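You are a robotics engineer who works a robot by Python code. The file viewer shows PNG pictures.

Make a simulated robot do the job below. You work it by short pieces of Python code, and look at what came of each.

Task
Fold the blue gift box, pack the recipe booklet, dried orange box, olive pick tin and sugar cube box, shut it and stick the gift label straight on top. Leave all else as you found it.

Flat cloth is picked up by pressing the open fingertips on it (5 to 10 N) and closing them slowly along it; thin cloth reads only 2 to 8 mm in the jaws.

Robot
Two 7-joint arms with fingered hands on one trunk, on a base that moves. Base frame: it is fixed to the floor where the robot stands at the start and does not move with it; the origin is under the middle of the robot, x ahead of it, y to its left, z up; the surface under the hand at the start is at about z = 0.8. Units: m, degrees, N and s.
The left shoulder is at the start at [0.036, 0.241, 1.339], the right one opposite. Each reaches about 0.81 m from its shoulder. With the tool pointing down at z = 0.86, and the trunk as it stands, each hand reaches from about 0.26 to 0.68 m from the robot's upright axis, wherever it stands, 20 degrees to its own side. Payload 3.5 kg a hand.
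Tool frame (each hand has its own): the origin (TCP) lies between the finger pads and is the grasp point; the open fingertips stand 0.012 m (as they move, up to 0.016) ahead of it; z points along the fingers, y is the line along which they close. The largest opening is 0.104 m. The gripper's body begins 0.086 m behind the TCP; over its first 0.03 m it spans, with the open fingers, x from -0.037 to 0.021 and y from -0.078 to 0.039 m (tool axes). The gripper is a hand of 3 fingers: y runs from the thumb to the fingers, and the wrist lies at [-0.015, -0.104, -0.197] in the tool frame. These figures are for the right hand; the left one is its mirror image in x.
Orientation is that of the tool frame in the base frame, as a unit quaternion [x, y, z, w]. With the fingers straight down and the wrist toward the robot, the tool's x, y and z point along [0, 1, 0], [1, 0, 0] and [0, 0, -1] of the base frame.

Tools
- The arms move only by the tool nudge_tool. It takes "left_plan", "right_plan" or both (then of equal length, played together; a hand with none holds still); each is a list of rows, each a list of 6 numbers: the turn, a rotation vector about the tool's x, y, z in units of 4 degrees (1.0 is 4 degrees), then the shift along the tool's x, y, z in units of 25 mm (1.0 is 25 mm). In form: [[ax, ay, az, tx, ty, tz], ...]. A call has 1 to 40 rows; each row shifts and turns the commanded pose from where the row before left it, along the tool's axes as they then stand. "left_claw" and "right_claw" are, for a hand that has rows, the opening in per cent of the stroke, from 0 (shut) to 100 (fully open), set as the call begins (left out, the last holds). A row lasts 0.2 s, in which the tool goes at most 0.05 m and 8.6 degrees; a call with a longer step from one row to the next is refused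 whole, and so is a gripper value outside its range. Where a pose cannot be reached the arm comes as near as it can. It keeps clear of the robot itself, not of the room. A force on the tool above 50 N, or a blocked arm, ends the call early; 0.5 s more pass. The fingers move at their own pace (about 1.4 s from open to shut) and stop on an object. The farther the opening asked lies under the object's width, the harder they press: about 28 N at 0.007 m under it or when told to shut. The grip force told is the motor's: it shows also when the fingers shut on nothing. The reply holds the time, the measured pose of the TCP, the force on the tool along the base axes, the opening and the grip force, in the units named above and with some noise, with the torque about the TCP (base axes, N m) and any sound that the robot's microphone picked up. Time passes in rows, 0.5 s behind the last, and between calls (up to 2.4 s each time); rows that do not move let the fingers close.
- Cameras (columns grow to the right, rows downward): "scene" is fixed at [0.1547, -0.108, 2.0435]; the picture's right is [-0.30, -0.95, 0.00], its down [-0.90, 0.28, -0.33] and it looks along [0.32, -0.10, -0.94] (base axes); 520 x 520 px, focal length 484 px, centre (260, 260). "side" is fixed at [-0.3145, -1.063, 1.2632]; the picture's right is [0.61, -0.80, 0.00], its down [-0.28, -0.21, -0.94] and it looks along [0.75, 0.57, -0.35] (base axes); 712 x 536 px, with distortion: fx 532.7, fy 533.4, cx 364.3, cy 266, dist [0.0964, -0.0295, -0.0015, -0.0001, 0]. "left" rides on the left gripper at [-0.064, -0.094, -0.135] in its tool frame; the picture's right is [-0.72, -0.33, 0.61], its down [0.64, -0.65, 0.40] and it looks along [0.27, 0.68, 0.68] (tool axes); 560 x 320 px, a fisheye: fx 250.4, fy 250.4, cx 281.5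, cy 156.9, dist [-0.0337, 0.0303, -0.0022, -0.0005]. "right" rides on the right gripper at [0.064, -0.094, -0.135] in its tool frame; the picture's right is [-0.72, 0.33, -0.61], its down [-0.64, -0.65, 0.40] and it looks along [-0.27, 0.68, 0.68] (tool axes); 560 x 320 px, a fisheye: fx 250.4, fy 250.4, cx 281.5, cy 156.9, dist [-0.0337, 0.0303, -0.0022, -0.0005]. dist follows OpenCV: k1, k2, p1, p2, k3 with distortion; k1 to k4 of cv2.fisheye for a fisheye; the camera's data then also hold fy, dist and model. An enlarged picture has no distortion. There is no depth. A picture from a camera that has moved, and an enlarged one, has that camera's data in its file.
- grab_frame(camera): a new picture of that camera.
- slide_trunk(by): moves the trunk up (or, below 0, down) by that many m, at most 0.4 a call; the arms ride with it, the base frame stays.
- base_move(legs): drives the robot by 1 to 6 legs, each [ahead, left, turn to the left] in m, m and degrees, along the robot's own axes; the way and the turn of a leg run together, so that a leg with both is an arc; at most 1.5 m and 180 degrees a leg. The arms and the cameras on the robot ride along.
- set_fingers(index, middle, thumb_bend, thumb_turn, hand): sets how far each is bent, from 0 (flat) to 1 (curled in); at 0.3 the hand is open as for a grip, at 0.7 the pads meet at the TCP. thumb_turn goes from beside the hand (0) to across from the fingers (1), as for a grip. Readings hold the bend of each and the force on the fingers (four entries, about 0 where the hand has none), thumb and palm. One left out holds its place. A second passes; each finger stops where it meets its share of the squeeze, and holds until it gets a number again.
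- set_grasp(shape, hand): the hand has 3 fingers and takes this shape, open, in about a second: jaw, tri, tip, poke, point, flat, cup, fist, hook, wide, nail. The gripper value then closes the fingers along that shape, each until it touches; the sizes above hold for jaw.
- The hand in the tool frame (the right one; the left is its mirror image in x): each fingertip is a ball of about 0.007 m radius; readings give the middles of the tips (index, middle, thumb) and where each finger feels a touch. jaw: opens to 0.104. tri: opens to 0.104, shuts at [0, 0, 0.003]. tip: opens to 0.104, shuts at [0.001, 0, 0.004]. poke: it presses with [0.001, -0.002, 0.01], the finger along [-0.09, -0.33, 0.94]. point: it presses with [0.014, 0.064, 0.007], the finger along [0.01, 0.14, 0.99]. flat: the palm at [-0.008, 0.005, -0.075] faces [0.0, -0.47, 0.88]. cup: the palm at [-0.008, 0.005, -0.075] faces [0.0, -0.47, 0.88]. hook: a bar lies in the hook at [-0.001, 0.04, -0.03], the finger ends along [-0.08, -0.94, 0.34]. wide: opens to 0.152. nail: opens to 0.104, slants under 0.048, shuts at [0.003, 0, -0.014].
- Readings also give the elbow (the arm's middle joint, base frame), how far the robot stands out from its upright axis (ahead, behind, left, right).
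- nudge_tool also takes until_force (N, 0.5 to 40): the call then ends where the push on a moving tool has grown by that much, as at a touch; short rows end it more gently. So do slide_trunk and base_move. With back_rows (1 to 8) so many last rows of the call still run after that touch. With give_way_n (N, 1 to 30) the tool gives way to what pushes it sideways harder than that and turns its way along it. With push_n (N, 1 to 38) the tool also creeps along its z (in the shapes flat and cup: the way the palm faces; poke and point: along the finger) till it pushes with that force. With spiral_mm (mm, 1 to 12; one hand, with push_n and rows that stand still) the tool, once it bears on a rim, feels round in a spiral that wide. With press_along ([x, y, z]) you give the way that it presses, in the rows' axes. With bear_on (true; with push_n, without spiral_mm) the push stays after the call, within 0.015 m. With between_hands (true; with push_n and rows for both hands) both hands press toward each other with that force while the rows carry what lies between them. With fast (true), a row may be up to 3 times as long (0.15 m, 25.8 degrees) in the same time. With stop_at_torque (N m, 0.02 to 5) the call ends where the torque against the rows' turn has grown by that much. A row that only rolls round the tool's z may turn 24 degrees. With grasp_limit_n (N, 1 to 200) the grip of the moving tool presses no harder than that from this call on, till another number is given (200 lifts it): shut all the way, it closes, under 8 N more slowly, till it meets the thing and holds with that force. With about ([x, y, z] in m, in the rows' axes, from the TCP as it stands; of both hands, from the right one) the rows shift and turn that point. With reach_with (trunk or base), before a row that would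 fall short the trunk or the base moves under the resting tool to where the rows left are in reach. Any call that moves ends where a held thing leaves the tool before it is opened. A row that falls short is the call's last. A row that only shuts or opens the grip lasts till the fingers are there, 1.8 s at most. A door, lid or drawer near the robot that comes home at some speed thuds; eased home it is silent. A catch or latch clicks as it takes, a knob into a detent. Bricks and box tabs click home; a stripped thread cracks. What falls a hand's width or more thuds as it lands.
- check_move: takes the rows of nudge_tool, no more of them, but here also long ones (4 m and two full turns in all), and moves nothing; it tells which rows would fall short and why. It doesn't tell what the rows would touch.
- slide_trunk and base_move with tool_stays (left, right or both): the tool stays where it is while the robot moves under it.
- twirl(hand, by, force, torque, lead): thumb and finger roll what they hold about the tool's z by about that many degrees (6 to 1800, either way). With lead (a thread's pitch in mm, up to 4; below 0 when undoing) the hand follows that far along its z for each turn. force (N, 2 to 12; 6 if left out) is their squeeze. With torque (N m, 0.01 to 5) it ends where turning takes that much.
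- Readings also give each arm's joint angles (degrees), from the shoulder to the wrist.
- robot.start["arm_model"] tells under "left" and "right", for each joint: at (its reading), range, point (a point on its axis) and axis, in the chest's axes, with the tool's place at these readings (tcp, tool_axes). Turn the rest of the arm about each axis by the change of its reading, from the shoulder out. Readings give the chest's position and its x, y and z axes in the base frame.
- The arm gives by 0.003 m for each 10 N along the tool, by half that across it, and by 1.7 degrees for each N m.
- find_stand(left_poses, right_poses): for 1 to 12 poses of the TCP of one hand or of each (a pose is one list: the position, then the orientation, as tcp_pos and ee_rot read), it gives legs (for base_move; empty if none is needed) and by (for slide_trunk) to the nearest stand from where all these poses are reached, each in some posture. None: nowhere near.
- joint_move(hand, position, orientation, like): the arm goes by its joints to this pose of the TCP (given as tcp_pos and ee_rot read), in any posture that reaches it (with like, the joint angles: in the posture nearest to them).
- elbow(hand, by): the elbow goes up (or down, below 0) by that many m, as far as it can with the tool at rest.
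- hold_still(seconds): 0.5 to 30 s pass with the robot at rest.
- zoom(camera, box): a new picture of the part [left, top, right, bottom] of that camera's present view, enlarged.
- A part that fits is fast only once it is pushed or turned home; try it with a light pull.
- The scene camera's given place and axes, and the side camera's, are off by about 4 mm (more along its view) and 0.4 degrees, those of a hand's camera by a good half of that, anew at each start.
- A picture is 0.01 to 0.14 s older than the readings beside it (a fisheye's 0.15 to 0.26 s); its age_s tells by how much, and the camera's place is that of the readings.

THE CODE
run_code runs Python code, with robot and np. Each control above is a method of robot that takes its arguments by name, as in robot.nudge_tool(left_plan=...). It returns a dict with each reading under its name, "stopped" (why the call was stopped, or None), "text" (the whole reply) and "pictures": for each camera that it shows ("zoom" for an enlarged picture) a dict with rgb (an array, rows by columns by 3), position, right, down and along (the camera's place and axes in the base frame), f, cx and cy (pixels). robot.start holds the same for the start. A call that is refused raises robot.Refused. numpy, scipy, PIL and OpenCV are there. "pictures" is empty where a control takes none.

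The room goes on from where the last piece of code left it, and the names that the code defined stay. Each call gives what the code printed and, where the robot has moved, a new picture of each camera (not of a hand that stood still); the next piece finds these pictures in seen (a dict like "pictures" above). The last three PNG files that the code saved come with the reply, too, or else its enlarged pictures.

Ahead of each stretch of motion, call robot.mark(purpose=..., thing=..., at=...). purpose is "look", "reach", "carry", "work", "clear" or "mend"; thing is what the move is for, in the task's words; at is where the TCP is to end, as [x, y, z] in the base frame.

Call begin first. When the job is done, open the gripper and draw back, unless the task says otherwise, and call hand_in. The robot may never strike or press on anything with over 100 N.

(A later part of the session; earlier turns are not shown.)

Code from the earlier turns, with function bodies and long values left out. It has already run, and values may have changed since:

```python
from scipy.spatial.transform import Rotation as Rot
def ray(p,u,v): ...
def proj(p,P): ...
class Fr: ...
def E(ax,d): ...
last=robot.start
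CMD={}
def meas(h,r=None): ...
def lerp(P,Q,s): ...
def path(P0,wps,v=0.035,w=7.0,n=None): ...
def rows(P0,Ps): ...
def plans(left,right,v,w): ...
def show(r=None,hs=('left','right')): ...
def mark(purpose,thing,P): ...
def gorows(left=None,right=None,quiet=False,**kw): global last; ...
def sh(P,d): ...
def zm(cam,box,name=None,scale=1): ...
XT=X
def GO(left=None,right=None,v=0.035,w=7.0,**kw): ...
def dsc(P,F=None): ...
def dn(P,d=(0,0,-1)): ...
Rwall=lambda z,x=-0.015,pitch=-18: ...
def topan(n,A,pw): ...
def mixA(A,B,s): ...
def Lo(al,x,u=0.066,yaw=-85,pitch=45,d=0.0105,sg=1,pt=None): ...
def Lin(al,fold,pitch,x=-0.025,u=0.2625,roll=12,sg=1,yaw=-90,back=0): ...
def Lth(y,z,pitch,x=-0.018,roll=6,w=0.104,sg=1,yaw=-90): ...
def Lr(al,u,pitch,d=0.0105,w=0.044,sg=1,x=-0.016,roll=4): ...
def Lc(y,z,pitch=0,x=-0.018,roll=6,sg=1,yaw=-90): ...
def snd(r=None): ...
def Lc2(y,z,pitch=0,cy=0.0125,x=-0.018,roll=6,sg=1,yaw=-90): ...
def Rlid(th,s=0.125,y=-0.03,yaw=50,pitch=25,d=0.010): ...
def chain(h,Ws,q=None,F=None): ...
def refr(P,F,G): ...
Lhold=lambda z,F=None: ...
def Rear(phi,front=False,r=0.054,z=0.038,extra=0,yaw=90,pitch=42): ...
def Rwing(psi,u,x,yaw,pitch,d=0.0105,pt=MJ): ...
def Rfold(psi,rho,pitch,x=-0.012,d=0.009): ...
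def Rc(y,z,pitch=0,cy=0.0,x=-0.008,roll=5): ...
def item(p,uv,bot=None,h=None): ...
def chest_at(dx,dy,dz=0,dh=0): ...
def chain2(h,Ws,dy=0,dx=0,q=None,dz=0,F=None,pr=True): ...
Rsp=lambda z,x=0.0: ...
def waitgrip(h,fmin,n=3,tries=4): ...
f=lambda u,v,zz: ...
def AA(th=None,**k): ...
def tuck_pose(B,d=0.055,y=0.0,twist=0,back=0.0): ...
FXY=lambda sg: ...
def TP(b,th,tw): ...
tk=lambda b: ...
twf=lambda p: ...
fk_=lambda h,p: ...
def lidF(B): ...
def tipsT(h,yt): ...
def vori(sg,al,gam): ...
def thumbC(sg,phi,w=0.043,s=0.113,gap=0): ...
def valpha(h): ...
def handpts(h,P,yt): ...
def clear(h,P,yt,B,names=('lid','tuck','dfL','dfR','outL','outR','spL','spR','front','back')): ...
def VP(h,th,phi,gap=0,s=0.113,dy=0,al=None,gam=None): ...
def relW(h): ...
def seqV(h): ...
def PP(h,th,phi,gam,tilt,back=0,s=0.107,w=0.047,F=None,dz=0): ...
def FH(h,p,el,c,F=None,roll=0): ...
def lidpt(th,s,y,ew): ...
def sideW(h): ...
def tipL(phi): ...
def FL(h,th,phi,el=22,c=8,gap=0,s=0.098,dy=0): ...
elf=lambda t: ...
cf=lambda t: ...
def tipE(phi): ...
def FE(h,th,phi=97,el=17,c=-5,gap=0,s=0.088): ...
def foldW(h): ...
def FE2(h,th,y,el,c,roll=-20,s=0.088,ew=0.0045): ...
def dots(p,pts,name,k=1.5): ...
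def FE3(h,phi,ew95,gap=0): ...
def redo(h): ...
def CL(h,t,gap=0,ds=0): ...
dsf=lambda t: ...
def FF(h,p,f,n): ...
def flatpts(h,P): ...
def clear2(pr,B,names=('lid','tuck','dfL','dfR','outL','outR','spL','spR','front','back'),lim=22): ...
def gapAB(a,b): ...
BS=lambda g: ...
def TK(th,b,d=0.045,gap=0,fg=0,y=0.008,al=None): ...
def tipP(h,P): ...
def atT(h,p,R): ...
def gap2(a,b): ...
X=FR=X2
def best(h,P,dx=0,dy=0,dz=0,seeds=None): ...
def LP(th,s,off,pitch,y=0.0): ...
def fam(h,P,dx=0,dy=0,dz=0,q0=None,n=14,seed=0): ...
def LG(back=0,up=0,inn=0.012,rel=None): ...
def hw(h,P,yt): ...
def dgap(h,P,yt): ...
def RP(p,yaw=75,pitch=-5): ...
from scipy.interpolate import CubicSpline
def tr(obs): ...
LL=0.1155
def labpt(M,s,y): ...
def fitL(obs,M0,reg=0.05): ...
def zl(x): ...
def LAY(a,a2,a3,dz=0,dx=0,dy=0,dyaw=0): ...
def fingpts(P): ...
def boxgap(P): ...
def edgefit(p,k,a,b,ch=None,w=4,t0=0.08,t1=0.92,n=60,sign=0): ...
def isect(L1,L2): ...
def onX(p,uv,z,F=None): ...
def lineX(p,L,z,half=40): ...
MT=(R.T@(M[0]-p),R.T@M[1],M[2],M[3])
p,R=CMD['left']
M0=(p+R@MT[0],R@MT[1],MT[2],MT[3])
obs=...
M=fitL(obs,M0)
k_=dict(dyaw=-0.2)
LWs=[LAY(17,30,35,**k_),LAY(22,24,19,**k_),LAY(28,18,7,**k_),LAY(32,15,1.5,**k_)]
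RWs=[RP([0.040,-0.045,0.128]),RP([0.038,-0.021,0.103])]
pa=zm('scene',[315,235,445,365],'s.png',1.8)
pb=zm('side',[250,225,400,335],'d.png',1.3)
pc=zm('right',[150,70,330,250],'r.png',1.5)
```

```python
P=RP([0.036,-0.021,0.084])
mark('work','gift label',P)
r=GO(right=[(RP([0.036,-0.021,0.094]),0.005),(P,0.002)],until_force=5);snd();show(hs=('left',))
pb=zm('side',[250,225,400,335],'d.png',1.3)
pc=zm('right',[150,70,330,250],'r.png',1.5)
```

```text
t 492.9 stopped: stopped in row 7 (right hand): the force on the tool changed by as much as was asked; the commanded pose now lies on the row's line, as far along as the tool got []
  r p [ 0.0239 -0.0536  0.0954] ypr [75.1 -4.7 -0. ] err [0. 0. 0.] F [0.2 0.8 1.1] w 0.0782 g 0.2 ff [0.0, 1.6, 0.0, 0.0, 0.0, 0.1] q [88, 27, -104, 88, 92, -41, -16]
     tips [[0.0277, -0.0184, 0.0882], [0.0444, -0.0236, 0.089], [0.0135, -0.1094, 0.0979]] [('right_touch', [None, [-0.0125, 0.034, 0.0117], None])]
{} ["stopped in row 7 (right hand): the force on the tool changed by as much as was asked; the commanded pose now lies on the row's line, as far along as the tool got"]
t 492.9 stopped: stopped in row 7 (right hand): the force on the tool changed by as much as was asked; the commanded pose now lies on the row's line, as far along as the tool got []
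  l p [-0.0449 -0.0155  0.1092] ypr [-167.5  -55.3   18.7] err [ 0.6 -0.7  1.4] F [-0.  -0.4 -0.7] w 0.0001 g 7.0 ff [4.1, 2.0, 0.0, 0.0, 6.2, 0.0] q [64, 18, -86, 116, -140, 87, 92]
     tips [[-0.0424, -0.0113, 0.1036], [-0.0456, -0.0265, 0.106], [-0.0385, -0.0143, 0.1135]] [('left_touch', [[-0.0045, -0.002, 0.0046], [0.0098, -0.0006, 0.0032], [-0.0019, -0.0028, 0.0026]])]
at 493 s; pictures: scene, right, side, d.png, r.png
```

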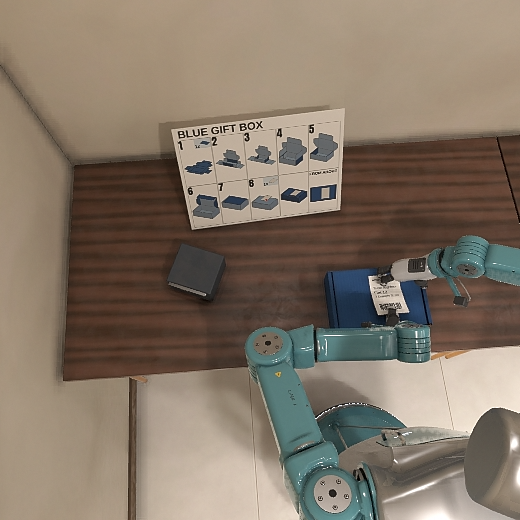

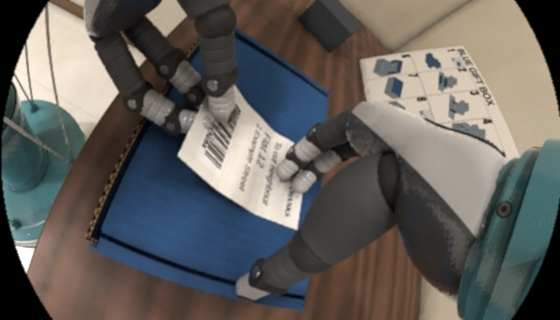

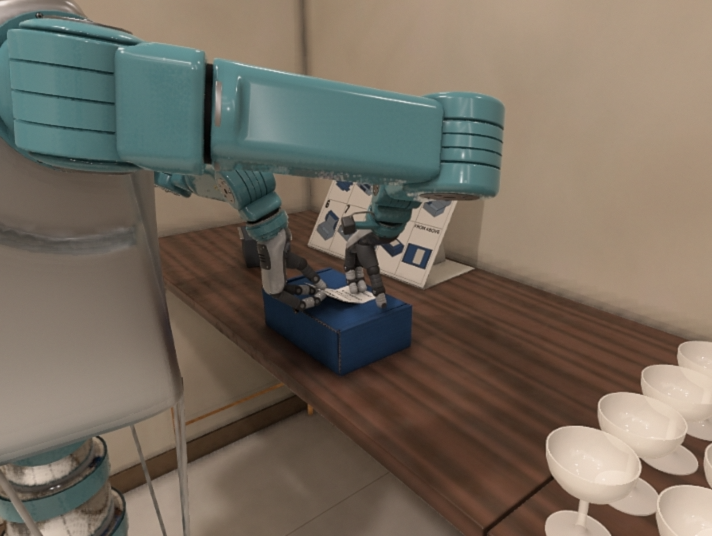

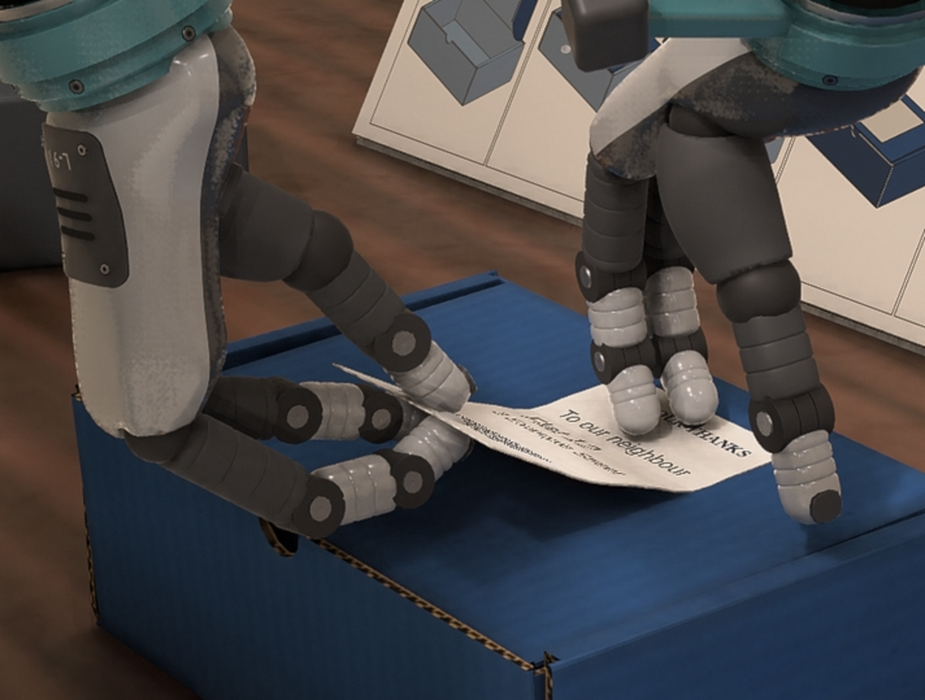

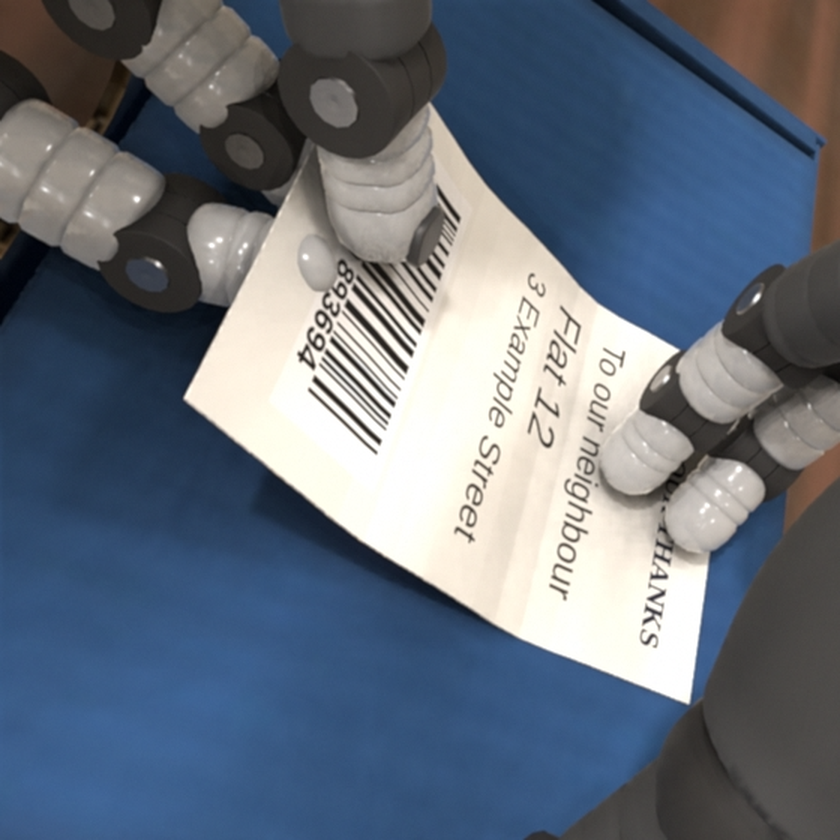

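```python
C0=CMD['left']
W1=sh(C0,X.R@[-0.026,0,0.014]);W2=sh(C0,X.R@[-0.034,0.035,0.03]);Rf=X.R@E('z',-12)@E('y',4)@X.R.T@C0[1]
W3=(X.w([-0.045,0.20,0.16]),Rf)
Lr=[C0,C0]+path(C0,[(W1,0.008),(W2,0.018),(W3,0.035)],0.03,6)
print([min(boxgap(P)) for P in Lr]);chain('left',Lr[2::2],F=XT)
Pr=sh(CMD['right'],[0,0,-0.0022]);Rr=[lerp(CMD['right'],Pr,0.5)]+[Pr]*(len(Lr)-1)
print(robot.check_move(left_plan=rows(CMD['left'],Lr),right_plan=rows(CMD['right'],Rr))['text'][:300])
```

```text
[np.float64(4.5), np.float64(4.5), np.float64(8.2), np.float64(11.9), np.float64(15.7), np.float64(20.5), np.float64(28.0), np.float64(35.6), np.float64(39.5), np.float64(42.4), np.float64(46.1), np.float64(52.3), np.float64(67.6), np.float64(92.0)]
[0.041 0.117 0.111] [  64.   18.  -86.  117. -140.   88.   93.] 0.0 0.0 [[-0.06, 0.42, 0.28], [-0.07, 0.14, 0.31]]
[0.028 0.117 0.118] [  64.   17.  -86.  120. -140.   90.   95.] 0.0 0.0 [[-0.06, 0.42, 0.28], [-0.08, 0.14, 0.31]]
[0.018 0.132 0.129] [  65.   20.  -86.  124. -139.   92.   97.] 0.0 0.0 [[-0.06, 0.44, 0.29], [-0.09, 0.16, 0.32]]
[0.017 0.173 0.14 ] [  66.   29.  -84.  131. -136.   91.   93.] 0.0 0.0 [[-0.07, 0.48, 0.3], [-0.09, 0.2, 0.34]]
[0.03  0.237 0.148] [  67.   44.  -80.  135. -128.   83.   80.] 0.0 0.0 [[-0.11, 0.55, 0.33], [-0.07, 0.27, 0.35]]
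[0.042 0.3   0.156] [  68.   59.  -77.  134. -118.   75.   63.] 0.0 0.0 [[-0.15, 0.6, 0.36], [-0.05, 0.34, 0.36]]
every row is in reach
left fingertips at the last pose, as now bent (base frame): [[0.36, -0.281, 0.955], [0.352, -0.293, 0.957], [0.363, -0.286, 0.964]]
right fingertips at the last pose, as now bent (base frame): [[0.377, -0.512, 0.887], [0.393, -0.521, 0.888], [0.342, -0.598, 0.897]]
at 493 s; pictures: scene, side
```

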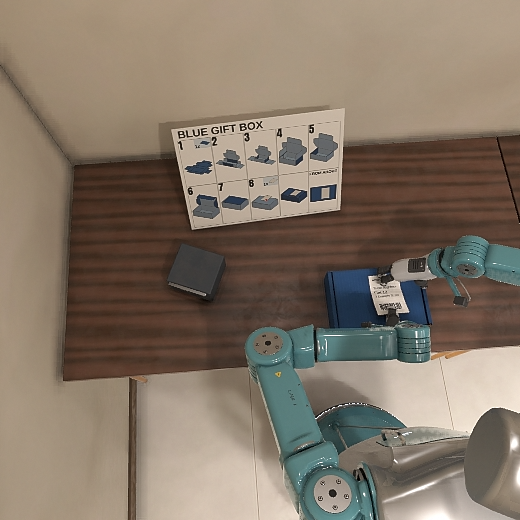

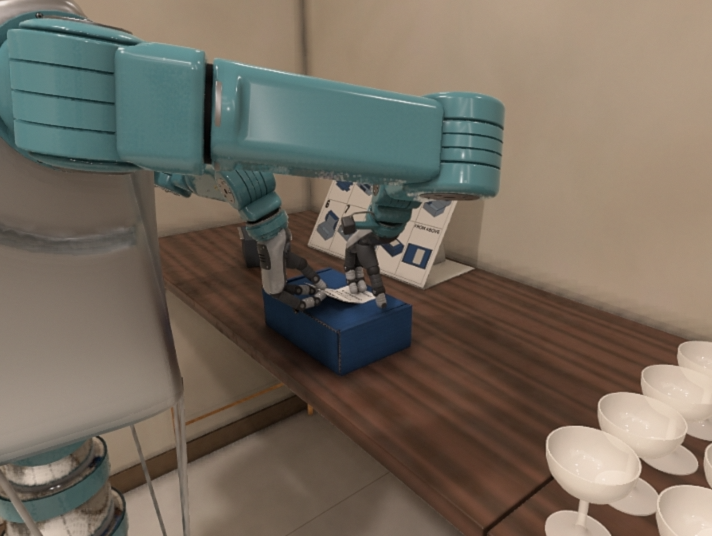

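```python
mark('clear','gift label',W3)
gorows(left=Lr,right=Rr,left_claw=13);snd()
pa=zm('scene',[315,235,445,365],'s.png',1.8)
pb=zm('side',[250,225,400,335],'d.png',1.3)
pc=zm('right',[150,70,330,250],'r.png',1.5)
```

```text
t 496.2 stopped: None []
  l p [-0.0442  0.1999  0.1599] ypr [179.8 -51.6  17.6] err [ 0.8 -0.1 -0.1] F [-0.2  0.1  0.6] w 0.0129 g 0.1 ff [0.7, 0.1, 0.1, 0.0, 0.0, 0.0] q [68, 65, -75, 132, -112, 72, 54]
     tips [[-0.0493, 0.2038, 0.1454], [-0.0532, 0.1884, 0.1486], [-0.0325, 0.1994, 0.1691]] [('left_touch', [[-0.0061, 0.0081, 0.0036], None, None])]
  r p [ 0.0251 -0.0524  0.0959] ypr [75.2 -4.5 -0.1] err [1.7 0.4 1.7] F [-1.  -0.2  3.8] w 0.0783 g 2.0 ff [0.9, 3.1, 0.0, 0.0, 0.0, 0.0] q [88, 27, -104, 89, 92, -41, -16]
     tips [[0.0288, -0.0168, 0.089], [0.0455, -0.0223, 0.0896], [0.0147, -0.1082, 0.0981]] [('right_touch', [[0.0105, 0.0387, 0.0113], [-0.0132, 0.0336, 0.0109], None])]
{} []
at 497 s; pictures: scene, left, side, s.png, d.png, r.png
```

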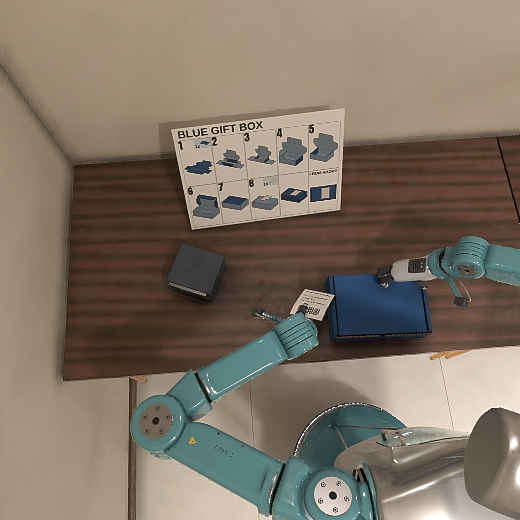

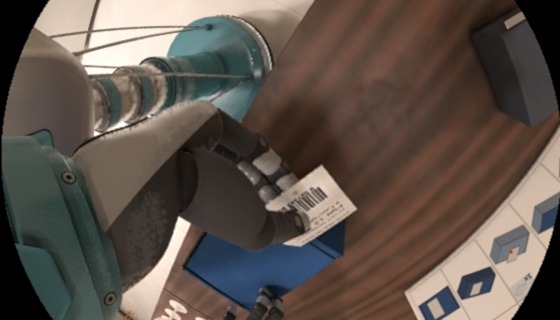

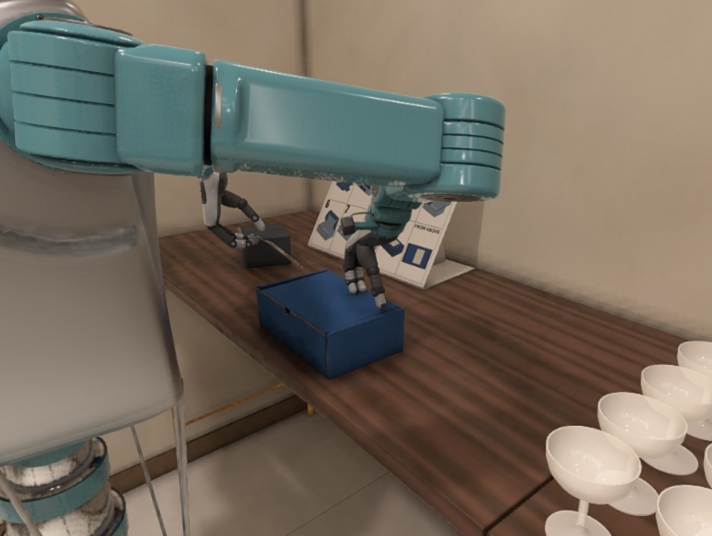

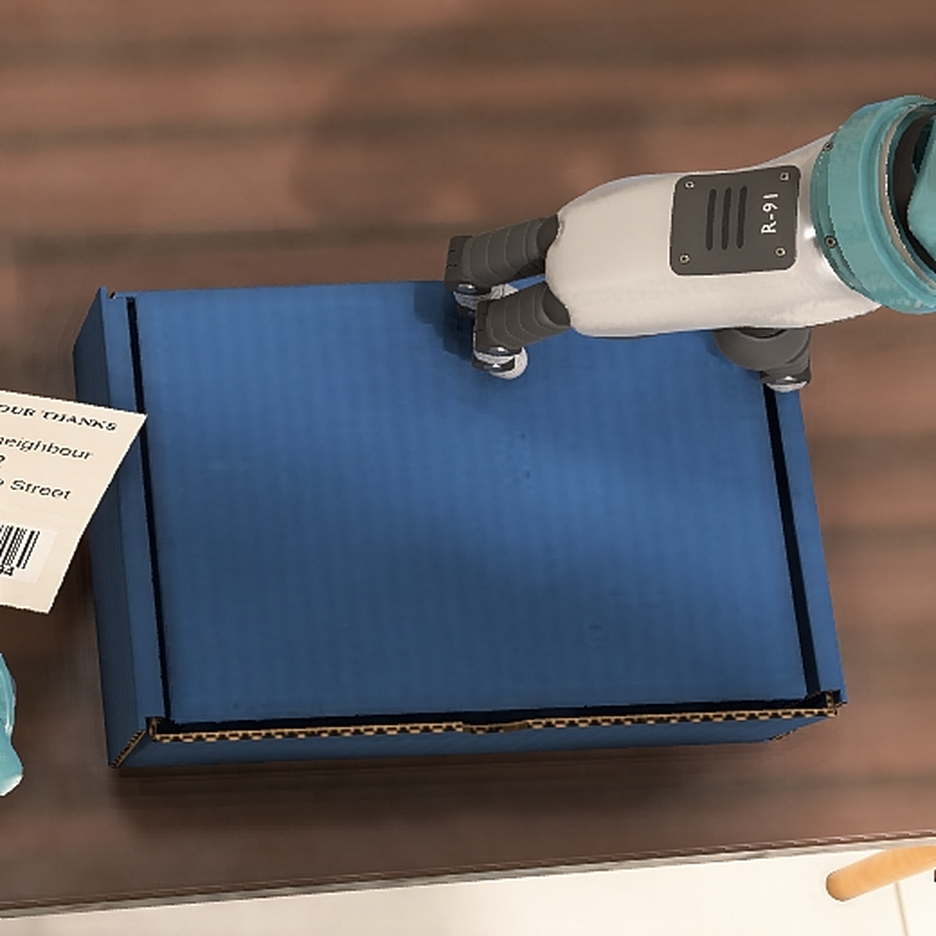

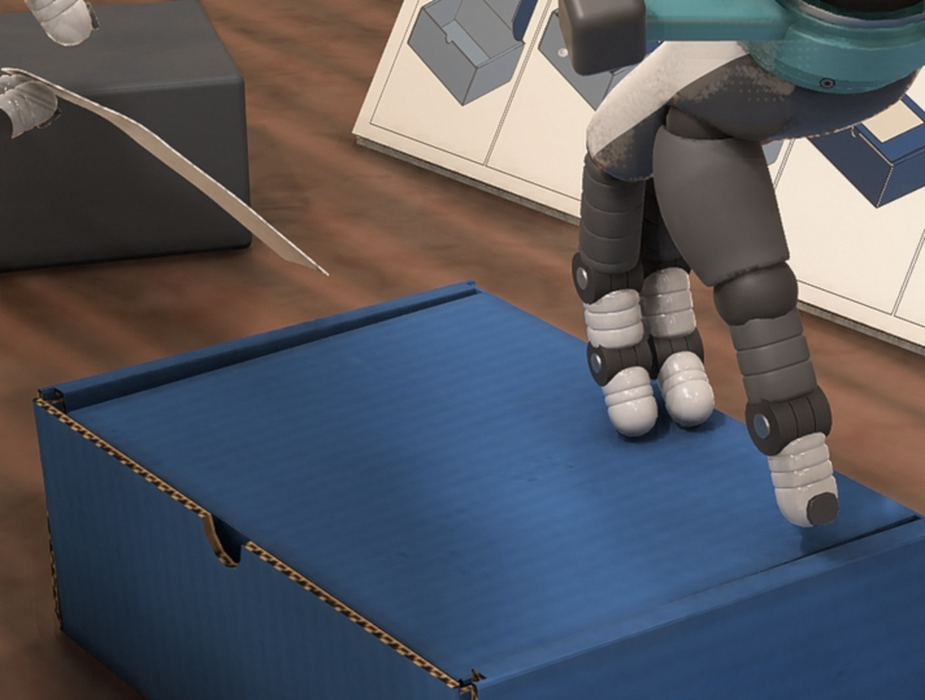

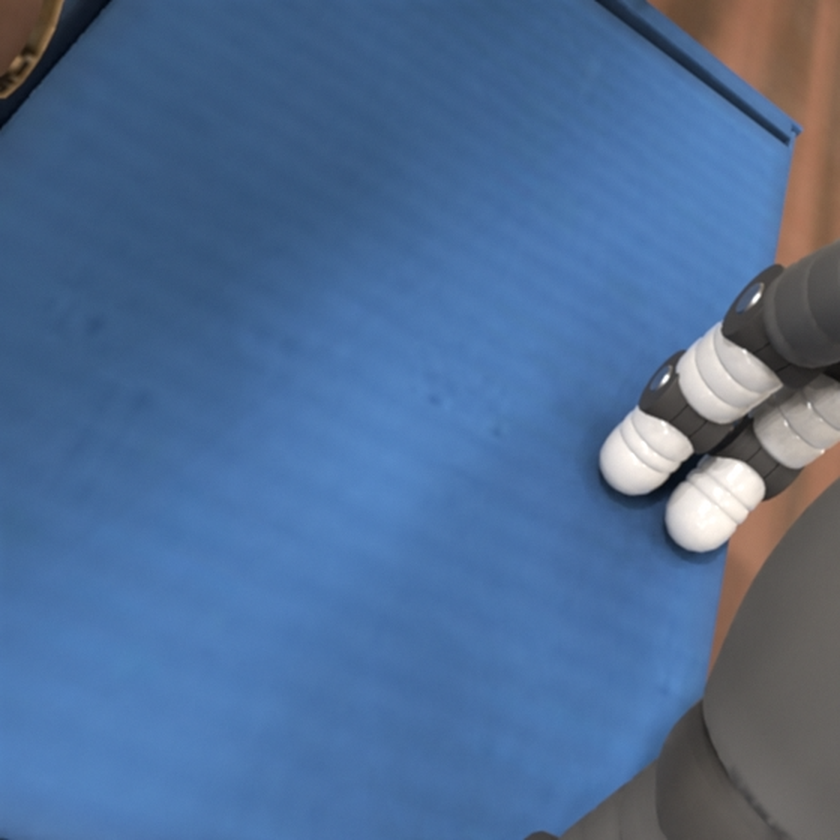

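```python
print(last['left_fingertips'],last['left_bend'],last['left_finger forces'])
pa=zm('scene',[275,270,355,350],'s.png',1.6)
pb=zm('side',[220,205,310,275],'d.png',1.3)
pl=zm('left',[245,145,365,265],'l.png',1.6)
```

```text
[[-0.0052, 0.0145, 0.0036], [0.011, 0.0144, 0.0035], [-0.0006, -0.0145, 0.0035]] [0.64, 0.65, 0.65, 1.0] [0.7, 0.1, 0.1, 0.0, 0.0, 0.0]
at 497 s; pictures: s.png, d.png, l.png
```

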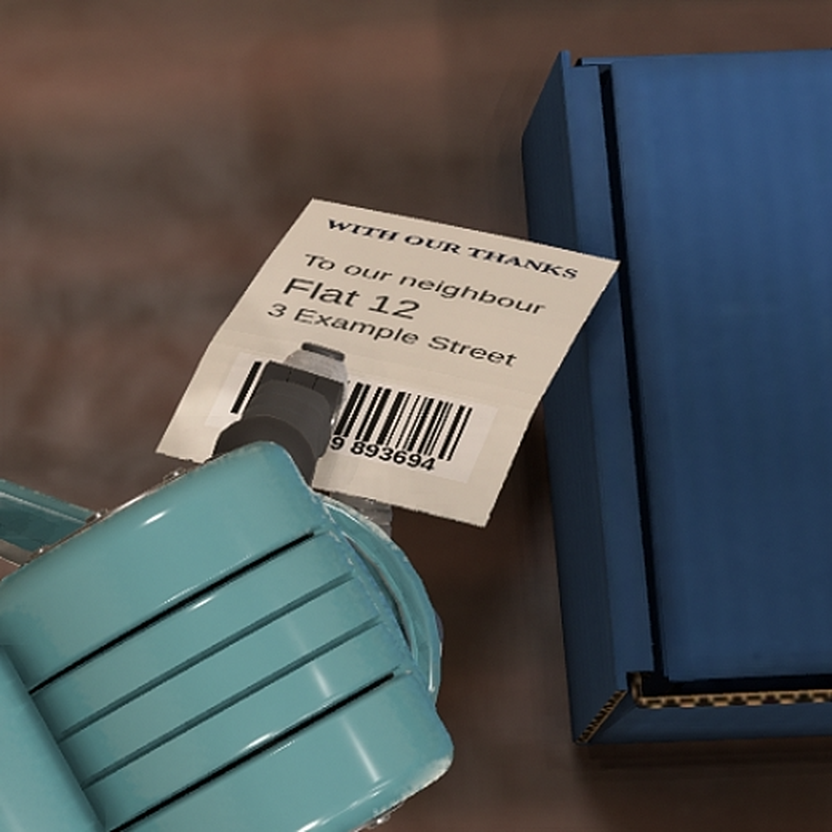

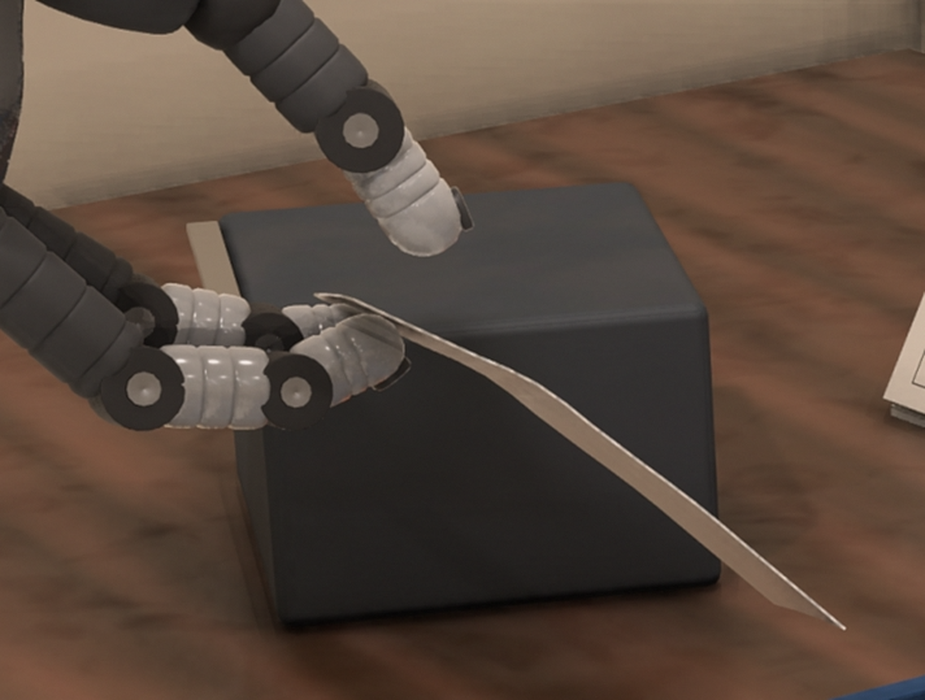

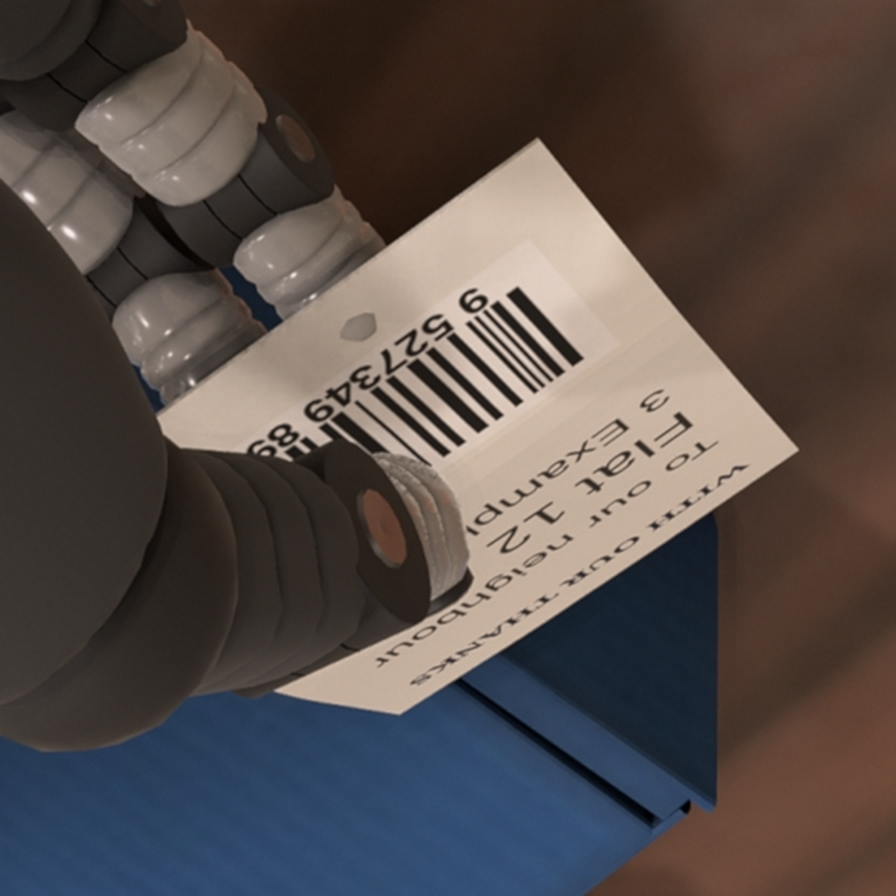

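```python
pz=zm('scene',[315,235,445,365],None)
print('back',lineX(pz,edgefit(pz,1.8,(140,296),(440,281),ch=[-1,0,1],t0=0.02,t1=0.98),0.0825))
Lf=edgefit(pz,1.8,(180,722),(800,699),ch=[0,0,1],w=2.5,sign=-1);print('front',lineX(pz,Lf,0.079))
def lidline(p,L,half=40):
    out=[]
    for s in(-half,half):
        z=0.081
        for _ in range(3): a=onX(p,L[0]+s*L[1],z);z=zl(a[0]+0.012)
        out.append(a)
    a,b=out;return ((a+b)/2).round(4),round((np.degrees(np.arctan2(b[1]-a[1],b[0]-a[0]))+45)%90-45,2),round(L[2],2)
print('left',lidline(pz,edgefit(pz,1.8,(149,450),(171,715),ch=[0,0,1],w=2.5,sign=-1)));print('right',lidline(pz,edgefit(pz,1.8,(765,400),(806,690),ch=[0,0,1],w=2.5,sign=1)))
for uv,z in(((135,297),0.0825),((171,722),0.079),((807,698),0.079)): print(onX(pz,np.array(uv)/1.8,z).round(4))
p,R=CMD['left'];M0=(p+R@MT[0],R@MT[1],MT[2],MT[3])
obs=[(pa,1.6,(1,1),(313,199),1),(pa,1.6,(1,-1),(620,262),1),(pa,1.6,(0,-1),(487,527),1),(pa,1.6,(0,1),(156,452),1),
(pb,1.3,(1,-1),(845,629),1),(pb,1.3,(1,1),(776,603),1),(pb,1.3,(0,1),(315,294),.5),
(pl,1.6,(0,1),(538,138),.5),(pl,1.6,(1,1),(798,449),.5),(pl,1.6,(1,-1),(400,714),.5)]
M=fitL(obs[:7],M0);print(Rot.from_matrix(X.R.T@M[1]).as_euler('ZYX',degrees=True).round(1),[X.l(labpt(M,s*LL,y)).round(4).tolist() for s,y in[(0,1),(0,-1),(1,1),(1,-1)]])
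M_=fitL(obs,M0);print(Rot.from_matrix(X.R.T@M_[1]).as_euler('ZYX',degrees=True).round(1),[X.l(labpt(M_,s*LL,y)).round(4).tolist() for s,y in[(0,1),(0,-1),(1,1),(1,-1)]])
pm,Rm=meas('left');print('index in label frame',M[1].T@(pm+Rm@last['left_fingertips'][0]-M[0]))
for nm,uv in[('DIP',(295,392)),('PIP',(140,388))]:
    o,d=ray(pb,uv[0]/1.3,uv[1]/1.3);o=Rm.T@(o-pm);d=Rm.T@d;print(nm,(o+d*(0.019-o[0])/d[0]).round(4))
```

```text
back (array([0.0616, 0.0518, 0.0825]), np.float64(-2.16), np.float64(0.16))
front (array([-0.0934,  0.0063,  0.079 ]), np.float64(-2.2), np.float64(0.16))
left (array([-0.0409,  0.1119,  0.0804]), np.float64(-2.5), np.float64(0.17))
right (array([-0.0427, -0.1062,  0.0803]), np.float64(-2.45), np.float64(0.11))
[0.0617 0.1077 0.0825]
[-0.0889  0.1142  0.079 ]
[-0.0976 -0.1039  0.079 ]
res [0.3 0.2 0.2 0.2 0.2 0.3 0.3] bends 13.7 5.1
[-29.5  27.4 -17.4] [[-0.0403, 0.2337, 0.1471], [-0.0673, 0.1646, 0.1677], [0.0351, 0.1836, 0.0773], [0.0082, 0.1144, 0.0978]]
res [0.3 0.4 0.2 0.3 0.2 0.5 0.4 0.6 1.2 0.2] bends 12.9 4.5
[-29.8  28.1 -17.8] [[-0.0406, 0.2337, 0.1473], [-0.0673, 0.1645, 0.1681], [0.0348, 0.1834, 0.0773], [0.0081, 0.1143, 0.098]]
index in label frame [ 0.00690737  0.00893131 -0.00757375]
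DIP [ 0.019   0.0278 -0.0063]
PIP [ 0.019   0.0418 -0.0325]
at 497 s; pictures: 1053_zoom.png
```

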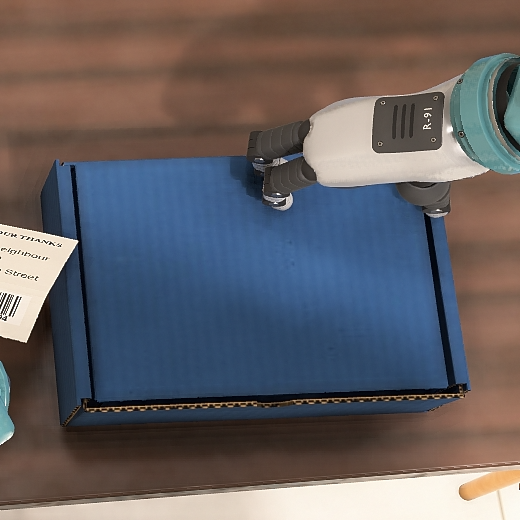

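```python
X=FR=Fr(*X.w([-0.016,0.001,0])[:2],X.deg-2.3)
p,R=CMD['left'];MT=(R.T@(M[0]-p),R.T@M[1],M[2],M[3])
def fingpts(P):
    L=[]
    def cap(a,b,r0,r1,n=6):
        for k in np.linspace(0,1,n): L.append(np.r_[np.array(a)*(1-k)+np.array(b)*k,r0*(1-k)+r1*k])
    for x in(-0.006,0.011):
        a,b,c,d=(x,0.0145,0.0035),(x,0.028,-0.0085),(x,0.042,-0.034),(x,0.034,-0.078)
        cap(a,b,0.007,0.008);cap(b,c,0.008,0.009);cap(c,d,0.009,0.012)
    L=np.array(L);return np.array([X.l(q) for q in P[0]+L[:,:3]@P[1].T]),L[:,3]
HV=LAY(16,30,35,dz=0.008)
Ws=[HV,LAY(22,24,19),LAY(32,15,1.5),LAY(36,6,1),LAY(38,1,1),LAY(42,1,1),LAY(46,1,1)]
print([boxgap(P) for P in Ws])
C0=CMD['left'];a=X.l(C0[0]);b=X.l(HV[0]);print(a,b)
cs=CubicSpline([0,0.3,0.7,1],[a,[a[0]-0.002,a[1]-0.04,0.172],[b[0],0.04,0.16],b],bc_type='natural')
Wl=[(X.w(cs(s)),lerp(C0,HV,min(1,s*1.3))[1]) for s in np.linspace(0,1,11)[1:]]
for P in Wl:
    Mi=(P[0]+P[1]@MT[0],P[1]@MT[1],MT[2],MT[3]);print([X.l(labpt(Mi,LL,y)).round(3).tolist() for y in(1,-1)])
q=chain('left',Wl[1::2]+Ws[1:],F=XT)
```

```text
[[np.float64(29.5), np.float64(32.5)], [np.float64(16.6), np.float64(19.3)], [np.float64(9.7), np.float64(10.7)], [np.float64(7.1), np.float64(7.8)], [np.float64(5.7), np.float64(6.0)], [np.float64(9.5), np.float64(9.3)], [np.float64(13.2), np.float64(12.0)]]
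[-0.03696286  0.19767586  0.16      ] [-0.03822346 -0.01634886  0.14718989]
[[0.046, 0.181, 0.085], [0.025, 0.11, 0.103]]
[[0.048, 0.175, 0.092], [0.03, 0.102, 0.107]]
[[0.05, 0.163, 0.098], [0.035, 0.089, 0.11]]
[[0.052, 0.144, 0.1], [0.04, 0.068, 0.11]]
[[0.054, 0.119, 0.101], [0.045, 0.043, 0.108]]
[[0.056, 0.094, 0.101], [0.05, 0.017, 0.105]]
[[0.057, 0.071, 0.1], [0.054, -0.006, 0.102]]
[[0.057, 0.053, 0.099], [0.057, -0.024, 0.099]]
[[0.057, 0.035, 0.094], [0.057, -0.042, 0.094]]
[[0.057, 0.019, 0.09], [0.057, -0.058, 0.09]]
[0.045 0.31  0.17 ] [  69.   59.  -76.  137. -121.   80.   68.] 0.0 0.0 [[-0.15, 0.6, 0.36], [-0.06, 0.34, 0.37]]
[0.043 0.266 0.171] [  69.   44.  -80.  137. -131.   93.   84.] 0.0 0.0 [[-0.1, 0.55, 0.33], [-0.07, 0.27, 0.36]]
[0.041 0.203 0.165] [  72.   26.  -87.  130. -138.  103.   98.] 0.0 0.0 [[-0.06, 0.46, 0.32], [-0.09, 0.18, 0.35]]
[0.039 0.152 0.156] [  71.   11.  -91.  120. -143.  110.  105.] 0.0 0.0 [[-0.04, 0.39, 0.31], [-0.1, 0.11, 0.33]]
[0.038 0.118 0.147] [  70.    5.  -92.  113. -144.  109.  105.] 0.0 0.0 [[-0.04, 0.35, 0.3], [-0.1, 0.08, 0.32]]
[0.033 0.118 0.129] [  68.    6.  -90.  111. -139.  107.  103.] 0.0 0.0 [[-0.05, 0.36, 0.29], [-0.09, 0.08, 0.31]]
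[0.033 0.118 0.117] [  67.    6.  -85.  105. -131.  106.   97.] 0.0 0.0 [[-0.05, 0.36, 0.29], [-0.05, 0.08, 0.32]]
[0.033 0.118 0.112] [  67.    5.  -84.  103. -127.  105.   94.] 0.0 0.0 [[-0.05, 0.36, 0.29], [-0.04, 0.08, 0.32]]
[0.034 0.118 0.109] [  67.    5.  -83.  101. -126.  105.   93.] 0.0 0.0 [[-0.05, 0.36, 0.29], [-0.03, 0.08, 0.32]]
[0.036 0.118 0.111] [  67.    5.  -81.   98. -122.  106.   90.] 0.0 0.0 [[-0.05, 0.35, 0.29], [-0.01, 0.08, 0.33]]
[0.038 0.118 0.112] [  68.    4.  -79.   94. -118.  106.   88.] 0.0 0.0 [[-0.05, 0.35, 0.3], [0.0, 0.08, 0.33]]
at 497 s; pictures: none, as the robot has not moved
```

```python
RW=[(sh(CMD['right'],[0,0,0.015]),0.008),RP([0.04,-0.06,0.135])]
d=plans(Wl,RW,0.022,4)
def labcloud(P):
    Mi=(P[0]+P[1]@MT[0],P[1]@MT[1],MT[2],MT[3]);q=np.array([X.l(labpt(Mi,s*LL,y)) for s in np.linspace(0,1,7) for y in np.linspace(-1,1,5)]);return q,np.zeros(len(q))
print([gap2(labcloud(a),handpts('right',b,0.035)) for a,b in zip(d['left'],d['right'])])
mark('mend','gift label',HV)
r=GO(left=Wl,right=RW,v=0.022,w=4,hold=1);snd()
pa=zm('scene',[315,235,445,365],'s.png',1.8)
pb=zm('side',[240,225,390,335],'d.png',1.3)
pl=zm('left',[245,145,365,265],'l.png',1.6)
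```

```text
[107, 98, 84, 69, 56, 47, 38, 31, 22, 13, 17]
t 500.3 stopped: None []
  l p [-0.0384 -0.0164  0.1486] ypr [-178.7  -66.5   -7.2] err [-0.2 -0.1  1.4] F [ 0.3  0.1 -0.1] w 0.0125 g 0.1 ff [0.6, 0.1, 0.0, 0.1, 0.0, 0.1] q [79, 4, -100, 113, -135, 102, 113]
     tips [[-0.0413, -0.01, 0.1347], [-0.0395, -0.0269, 0.1335], [-0.0295, -0.0152, 0.1605]] [('left_touch', [[-0.0071, 0.0077, 0.0037], None, None])]
  r p [ 0.0276 -0.0934  0.1401] ypr [75.1 -4.7 -0.1] err [-0.6 -0.9 -2.2] F [ 0.2 -0.  -0.2] w 0.0783 g 0.1 ff [0.0, 0.0, 0.0, 0.1, 0.0, 0.1] q [93, 37, -103, 100, 91, -44, -12]
     tips [[0.0314, -0.0579, 0.1331], [0.0482, -0.0631, 0.1328], [0.0171, -0.1492, 0.1426]] []
{} []
at 500 s; pictures: scene, right, left, side, s.png, d.png, l.png
```

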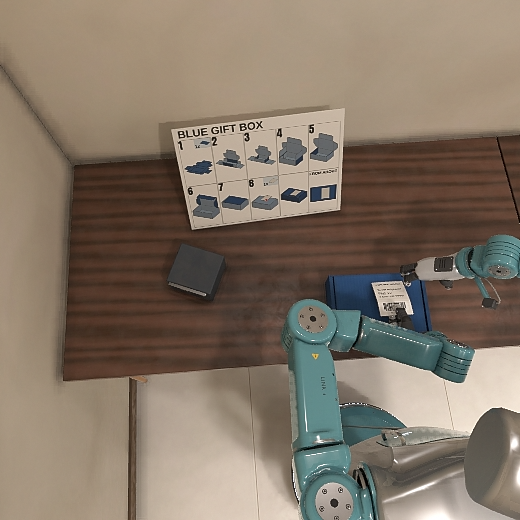

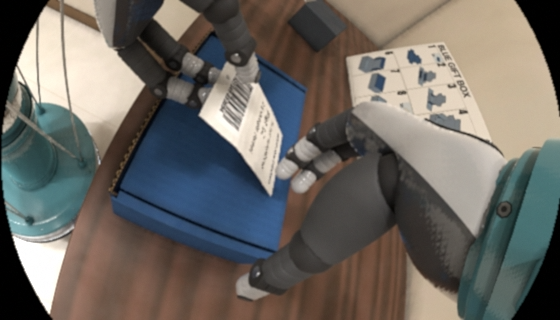

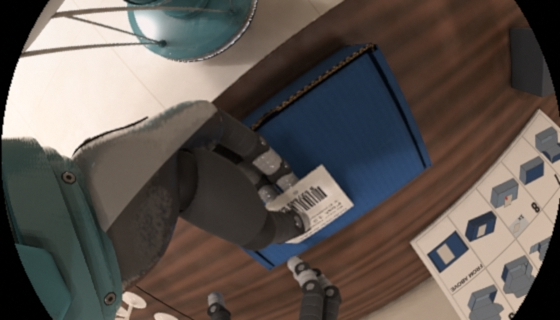

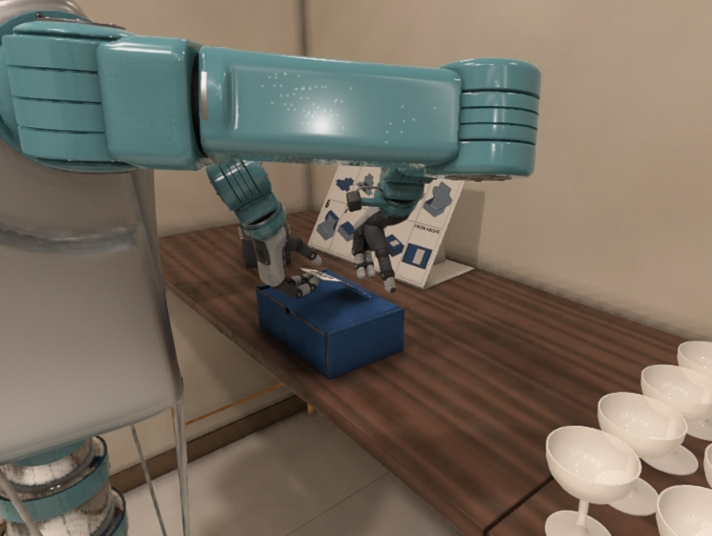

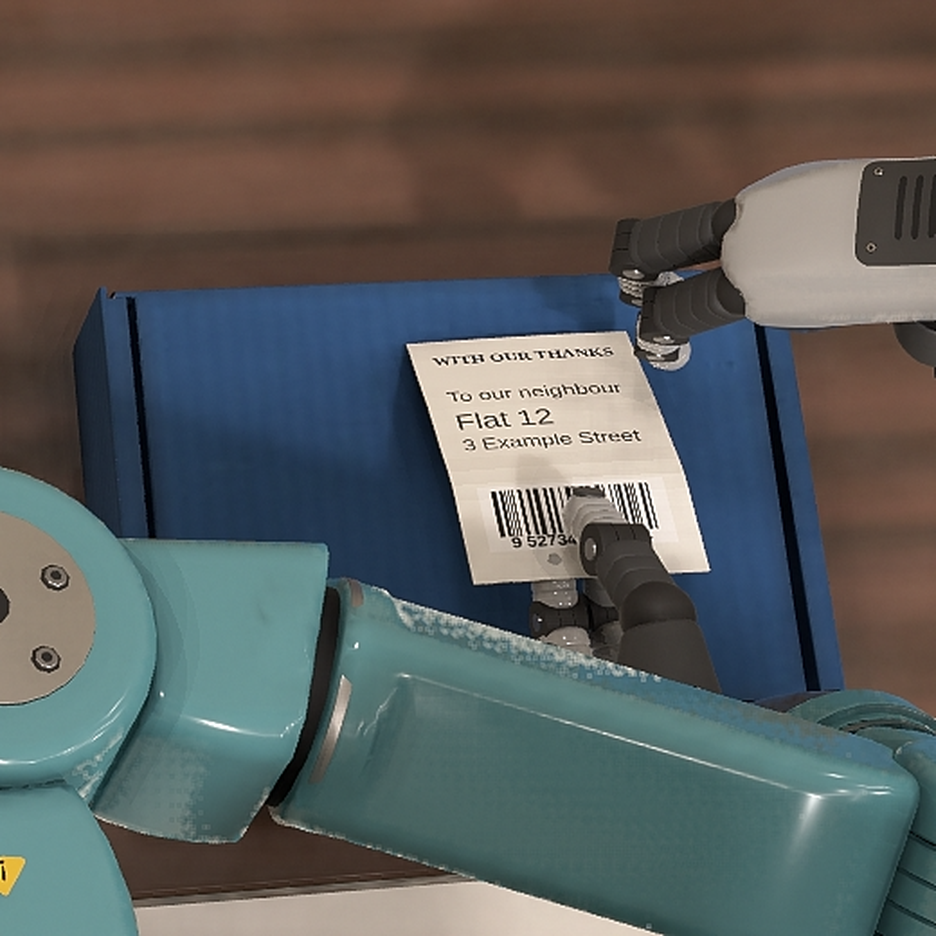

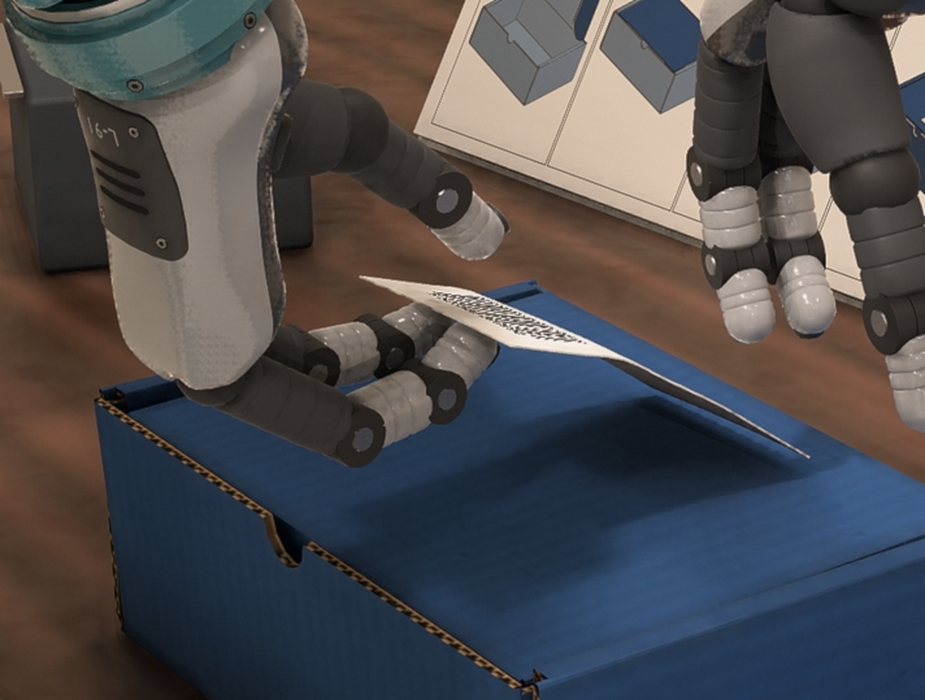

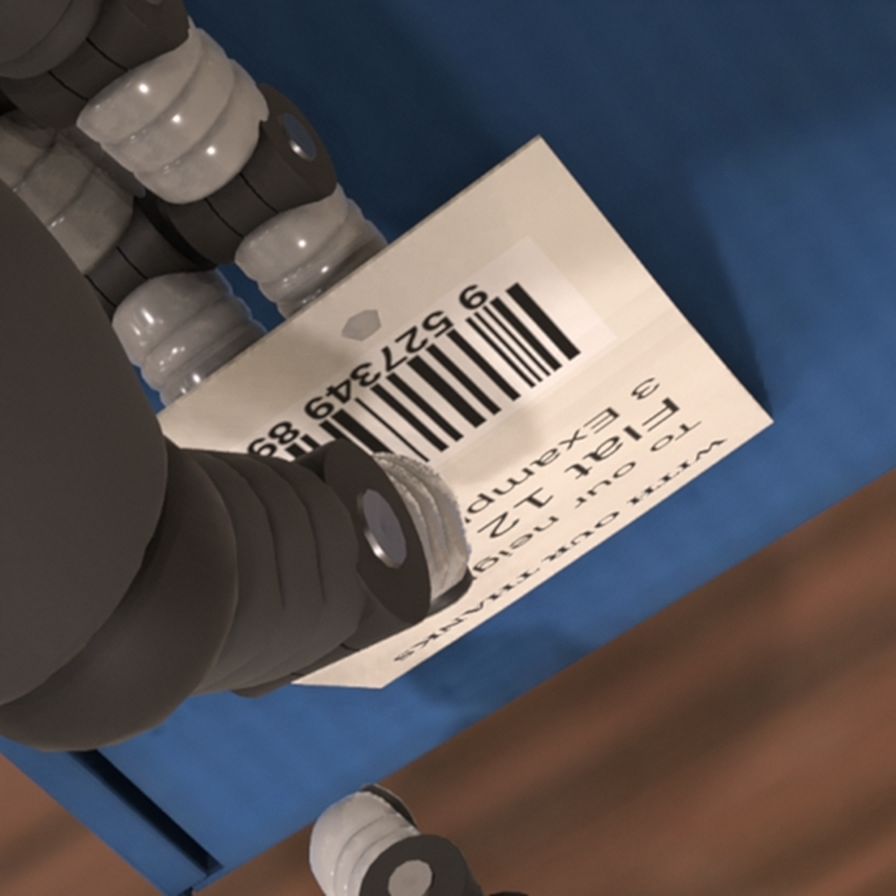

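```python
p,R=CMD['left'];M0=(p+R@MT[0],R@MT[1],MT[2],MT[3])
obs=[(pa,1.8,(1,1),(407,344),1),(pa,1.8,(1,-1),(626,332),1),(pa,1.8,(0,-1),(710,571),1),(pa,1.8,(0,1),(473,585),1),
(pb,1.3,(0,1),(359,276),1),(pb,1.3,(0,-1),(507,345),1),(pb,1.3,(1,-1),(810,458),1),(pb,1.3,(1/3,-1),(617,358),.5)]
M=fitL(obs,M0);print(Rot.from_matrix(X.R.T@M[1]).as_euler('ZYX',degrees=True).round(1),[X.l(labpt(M,s*LL,y)).round(4).tolist() for s,y in[(0,1),(0,-1),(1,1),(1,-1)]])
print('far edge',lineX(pa,edgefit(pa,1.8,(407,344),(626,332)),0.091))
print('lid back',lineX(pa,edgefit(pa,1.8,(140,296),(600,273),ch=[-1,0,1],t0=0.02,t1=0.98),0.0825))
print('lid left',lineX(pa,edgefit(pa,1.8,(137,302),(156,530),ch=[0,0,1],w=2.5,sign=-1),0.0815))
```

```text
res [0.1 0.3 0.2 0.3 0.5 0.2 0.2 0.8] bends 13.9 3.9
[-0.7 19.7 -3. ] [[-0.0469, 0.018, 0.1418], [-0.0464, -0.0589, 0.1456], [0.052, 0.0158, 0.0842], [0.0525, -0.0611, 0.088]]
far edge (array([ 0.0512, -0.0211,  0.091 ]), np.float64(1.32), np.float64(0.24))
lid back (array([0.0756, 0.0238, 0.0825]), np.float64(0.13), np.float64(0.18))
lid left (array([0.0299, 0.1098, 0.0815]), np.float64(-0.23), np.float64(0.14))
at 500 s; pictures: none, as the robot has not moved
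```

```python
pc=zm('right',[170,40,330,200],'r.png',1.6)
for s,y in[(0,1),(0,-1),(1/3,-1),(1,1),(1,-1)]: print(s,y,(proj(pc,labpt(M,s*LL,y)[None])*1.6).round(),(proj(pl,labpt(M,s*LL,y)[None])*1.6).round())
print(Rot.from_matrix(CMD['left'][1].T@meas('left')[1]).as_rotvec(degrees=True))
```

```text
0 1 [[370. 118.]] [[547. 146.]]
0 -1 [[208. 444.]] [[-35. 568.]]
0.3333333333333333 -1 [[405. 614.]] [[164. 677.]]
1 1 [[634. 559.]] [[780. 436.]]
1 -1 [[576. 853.]] [[383. 707.]]
[-0.20683438 -0.08338963 -0.20523006]
at 500 s; pictures: r.png
```

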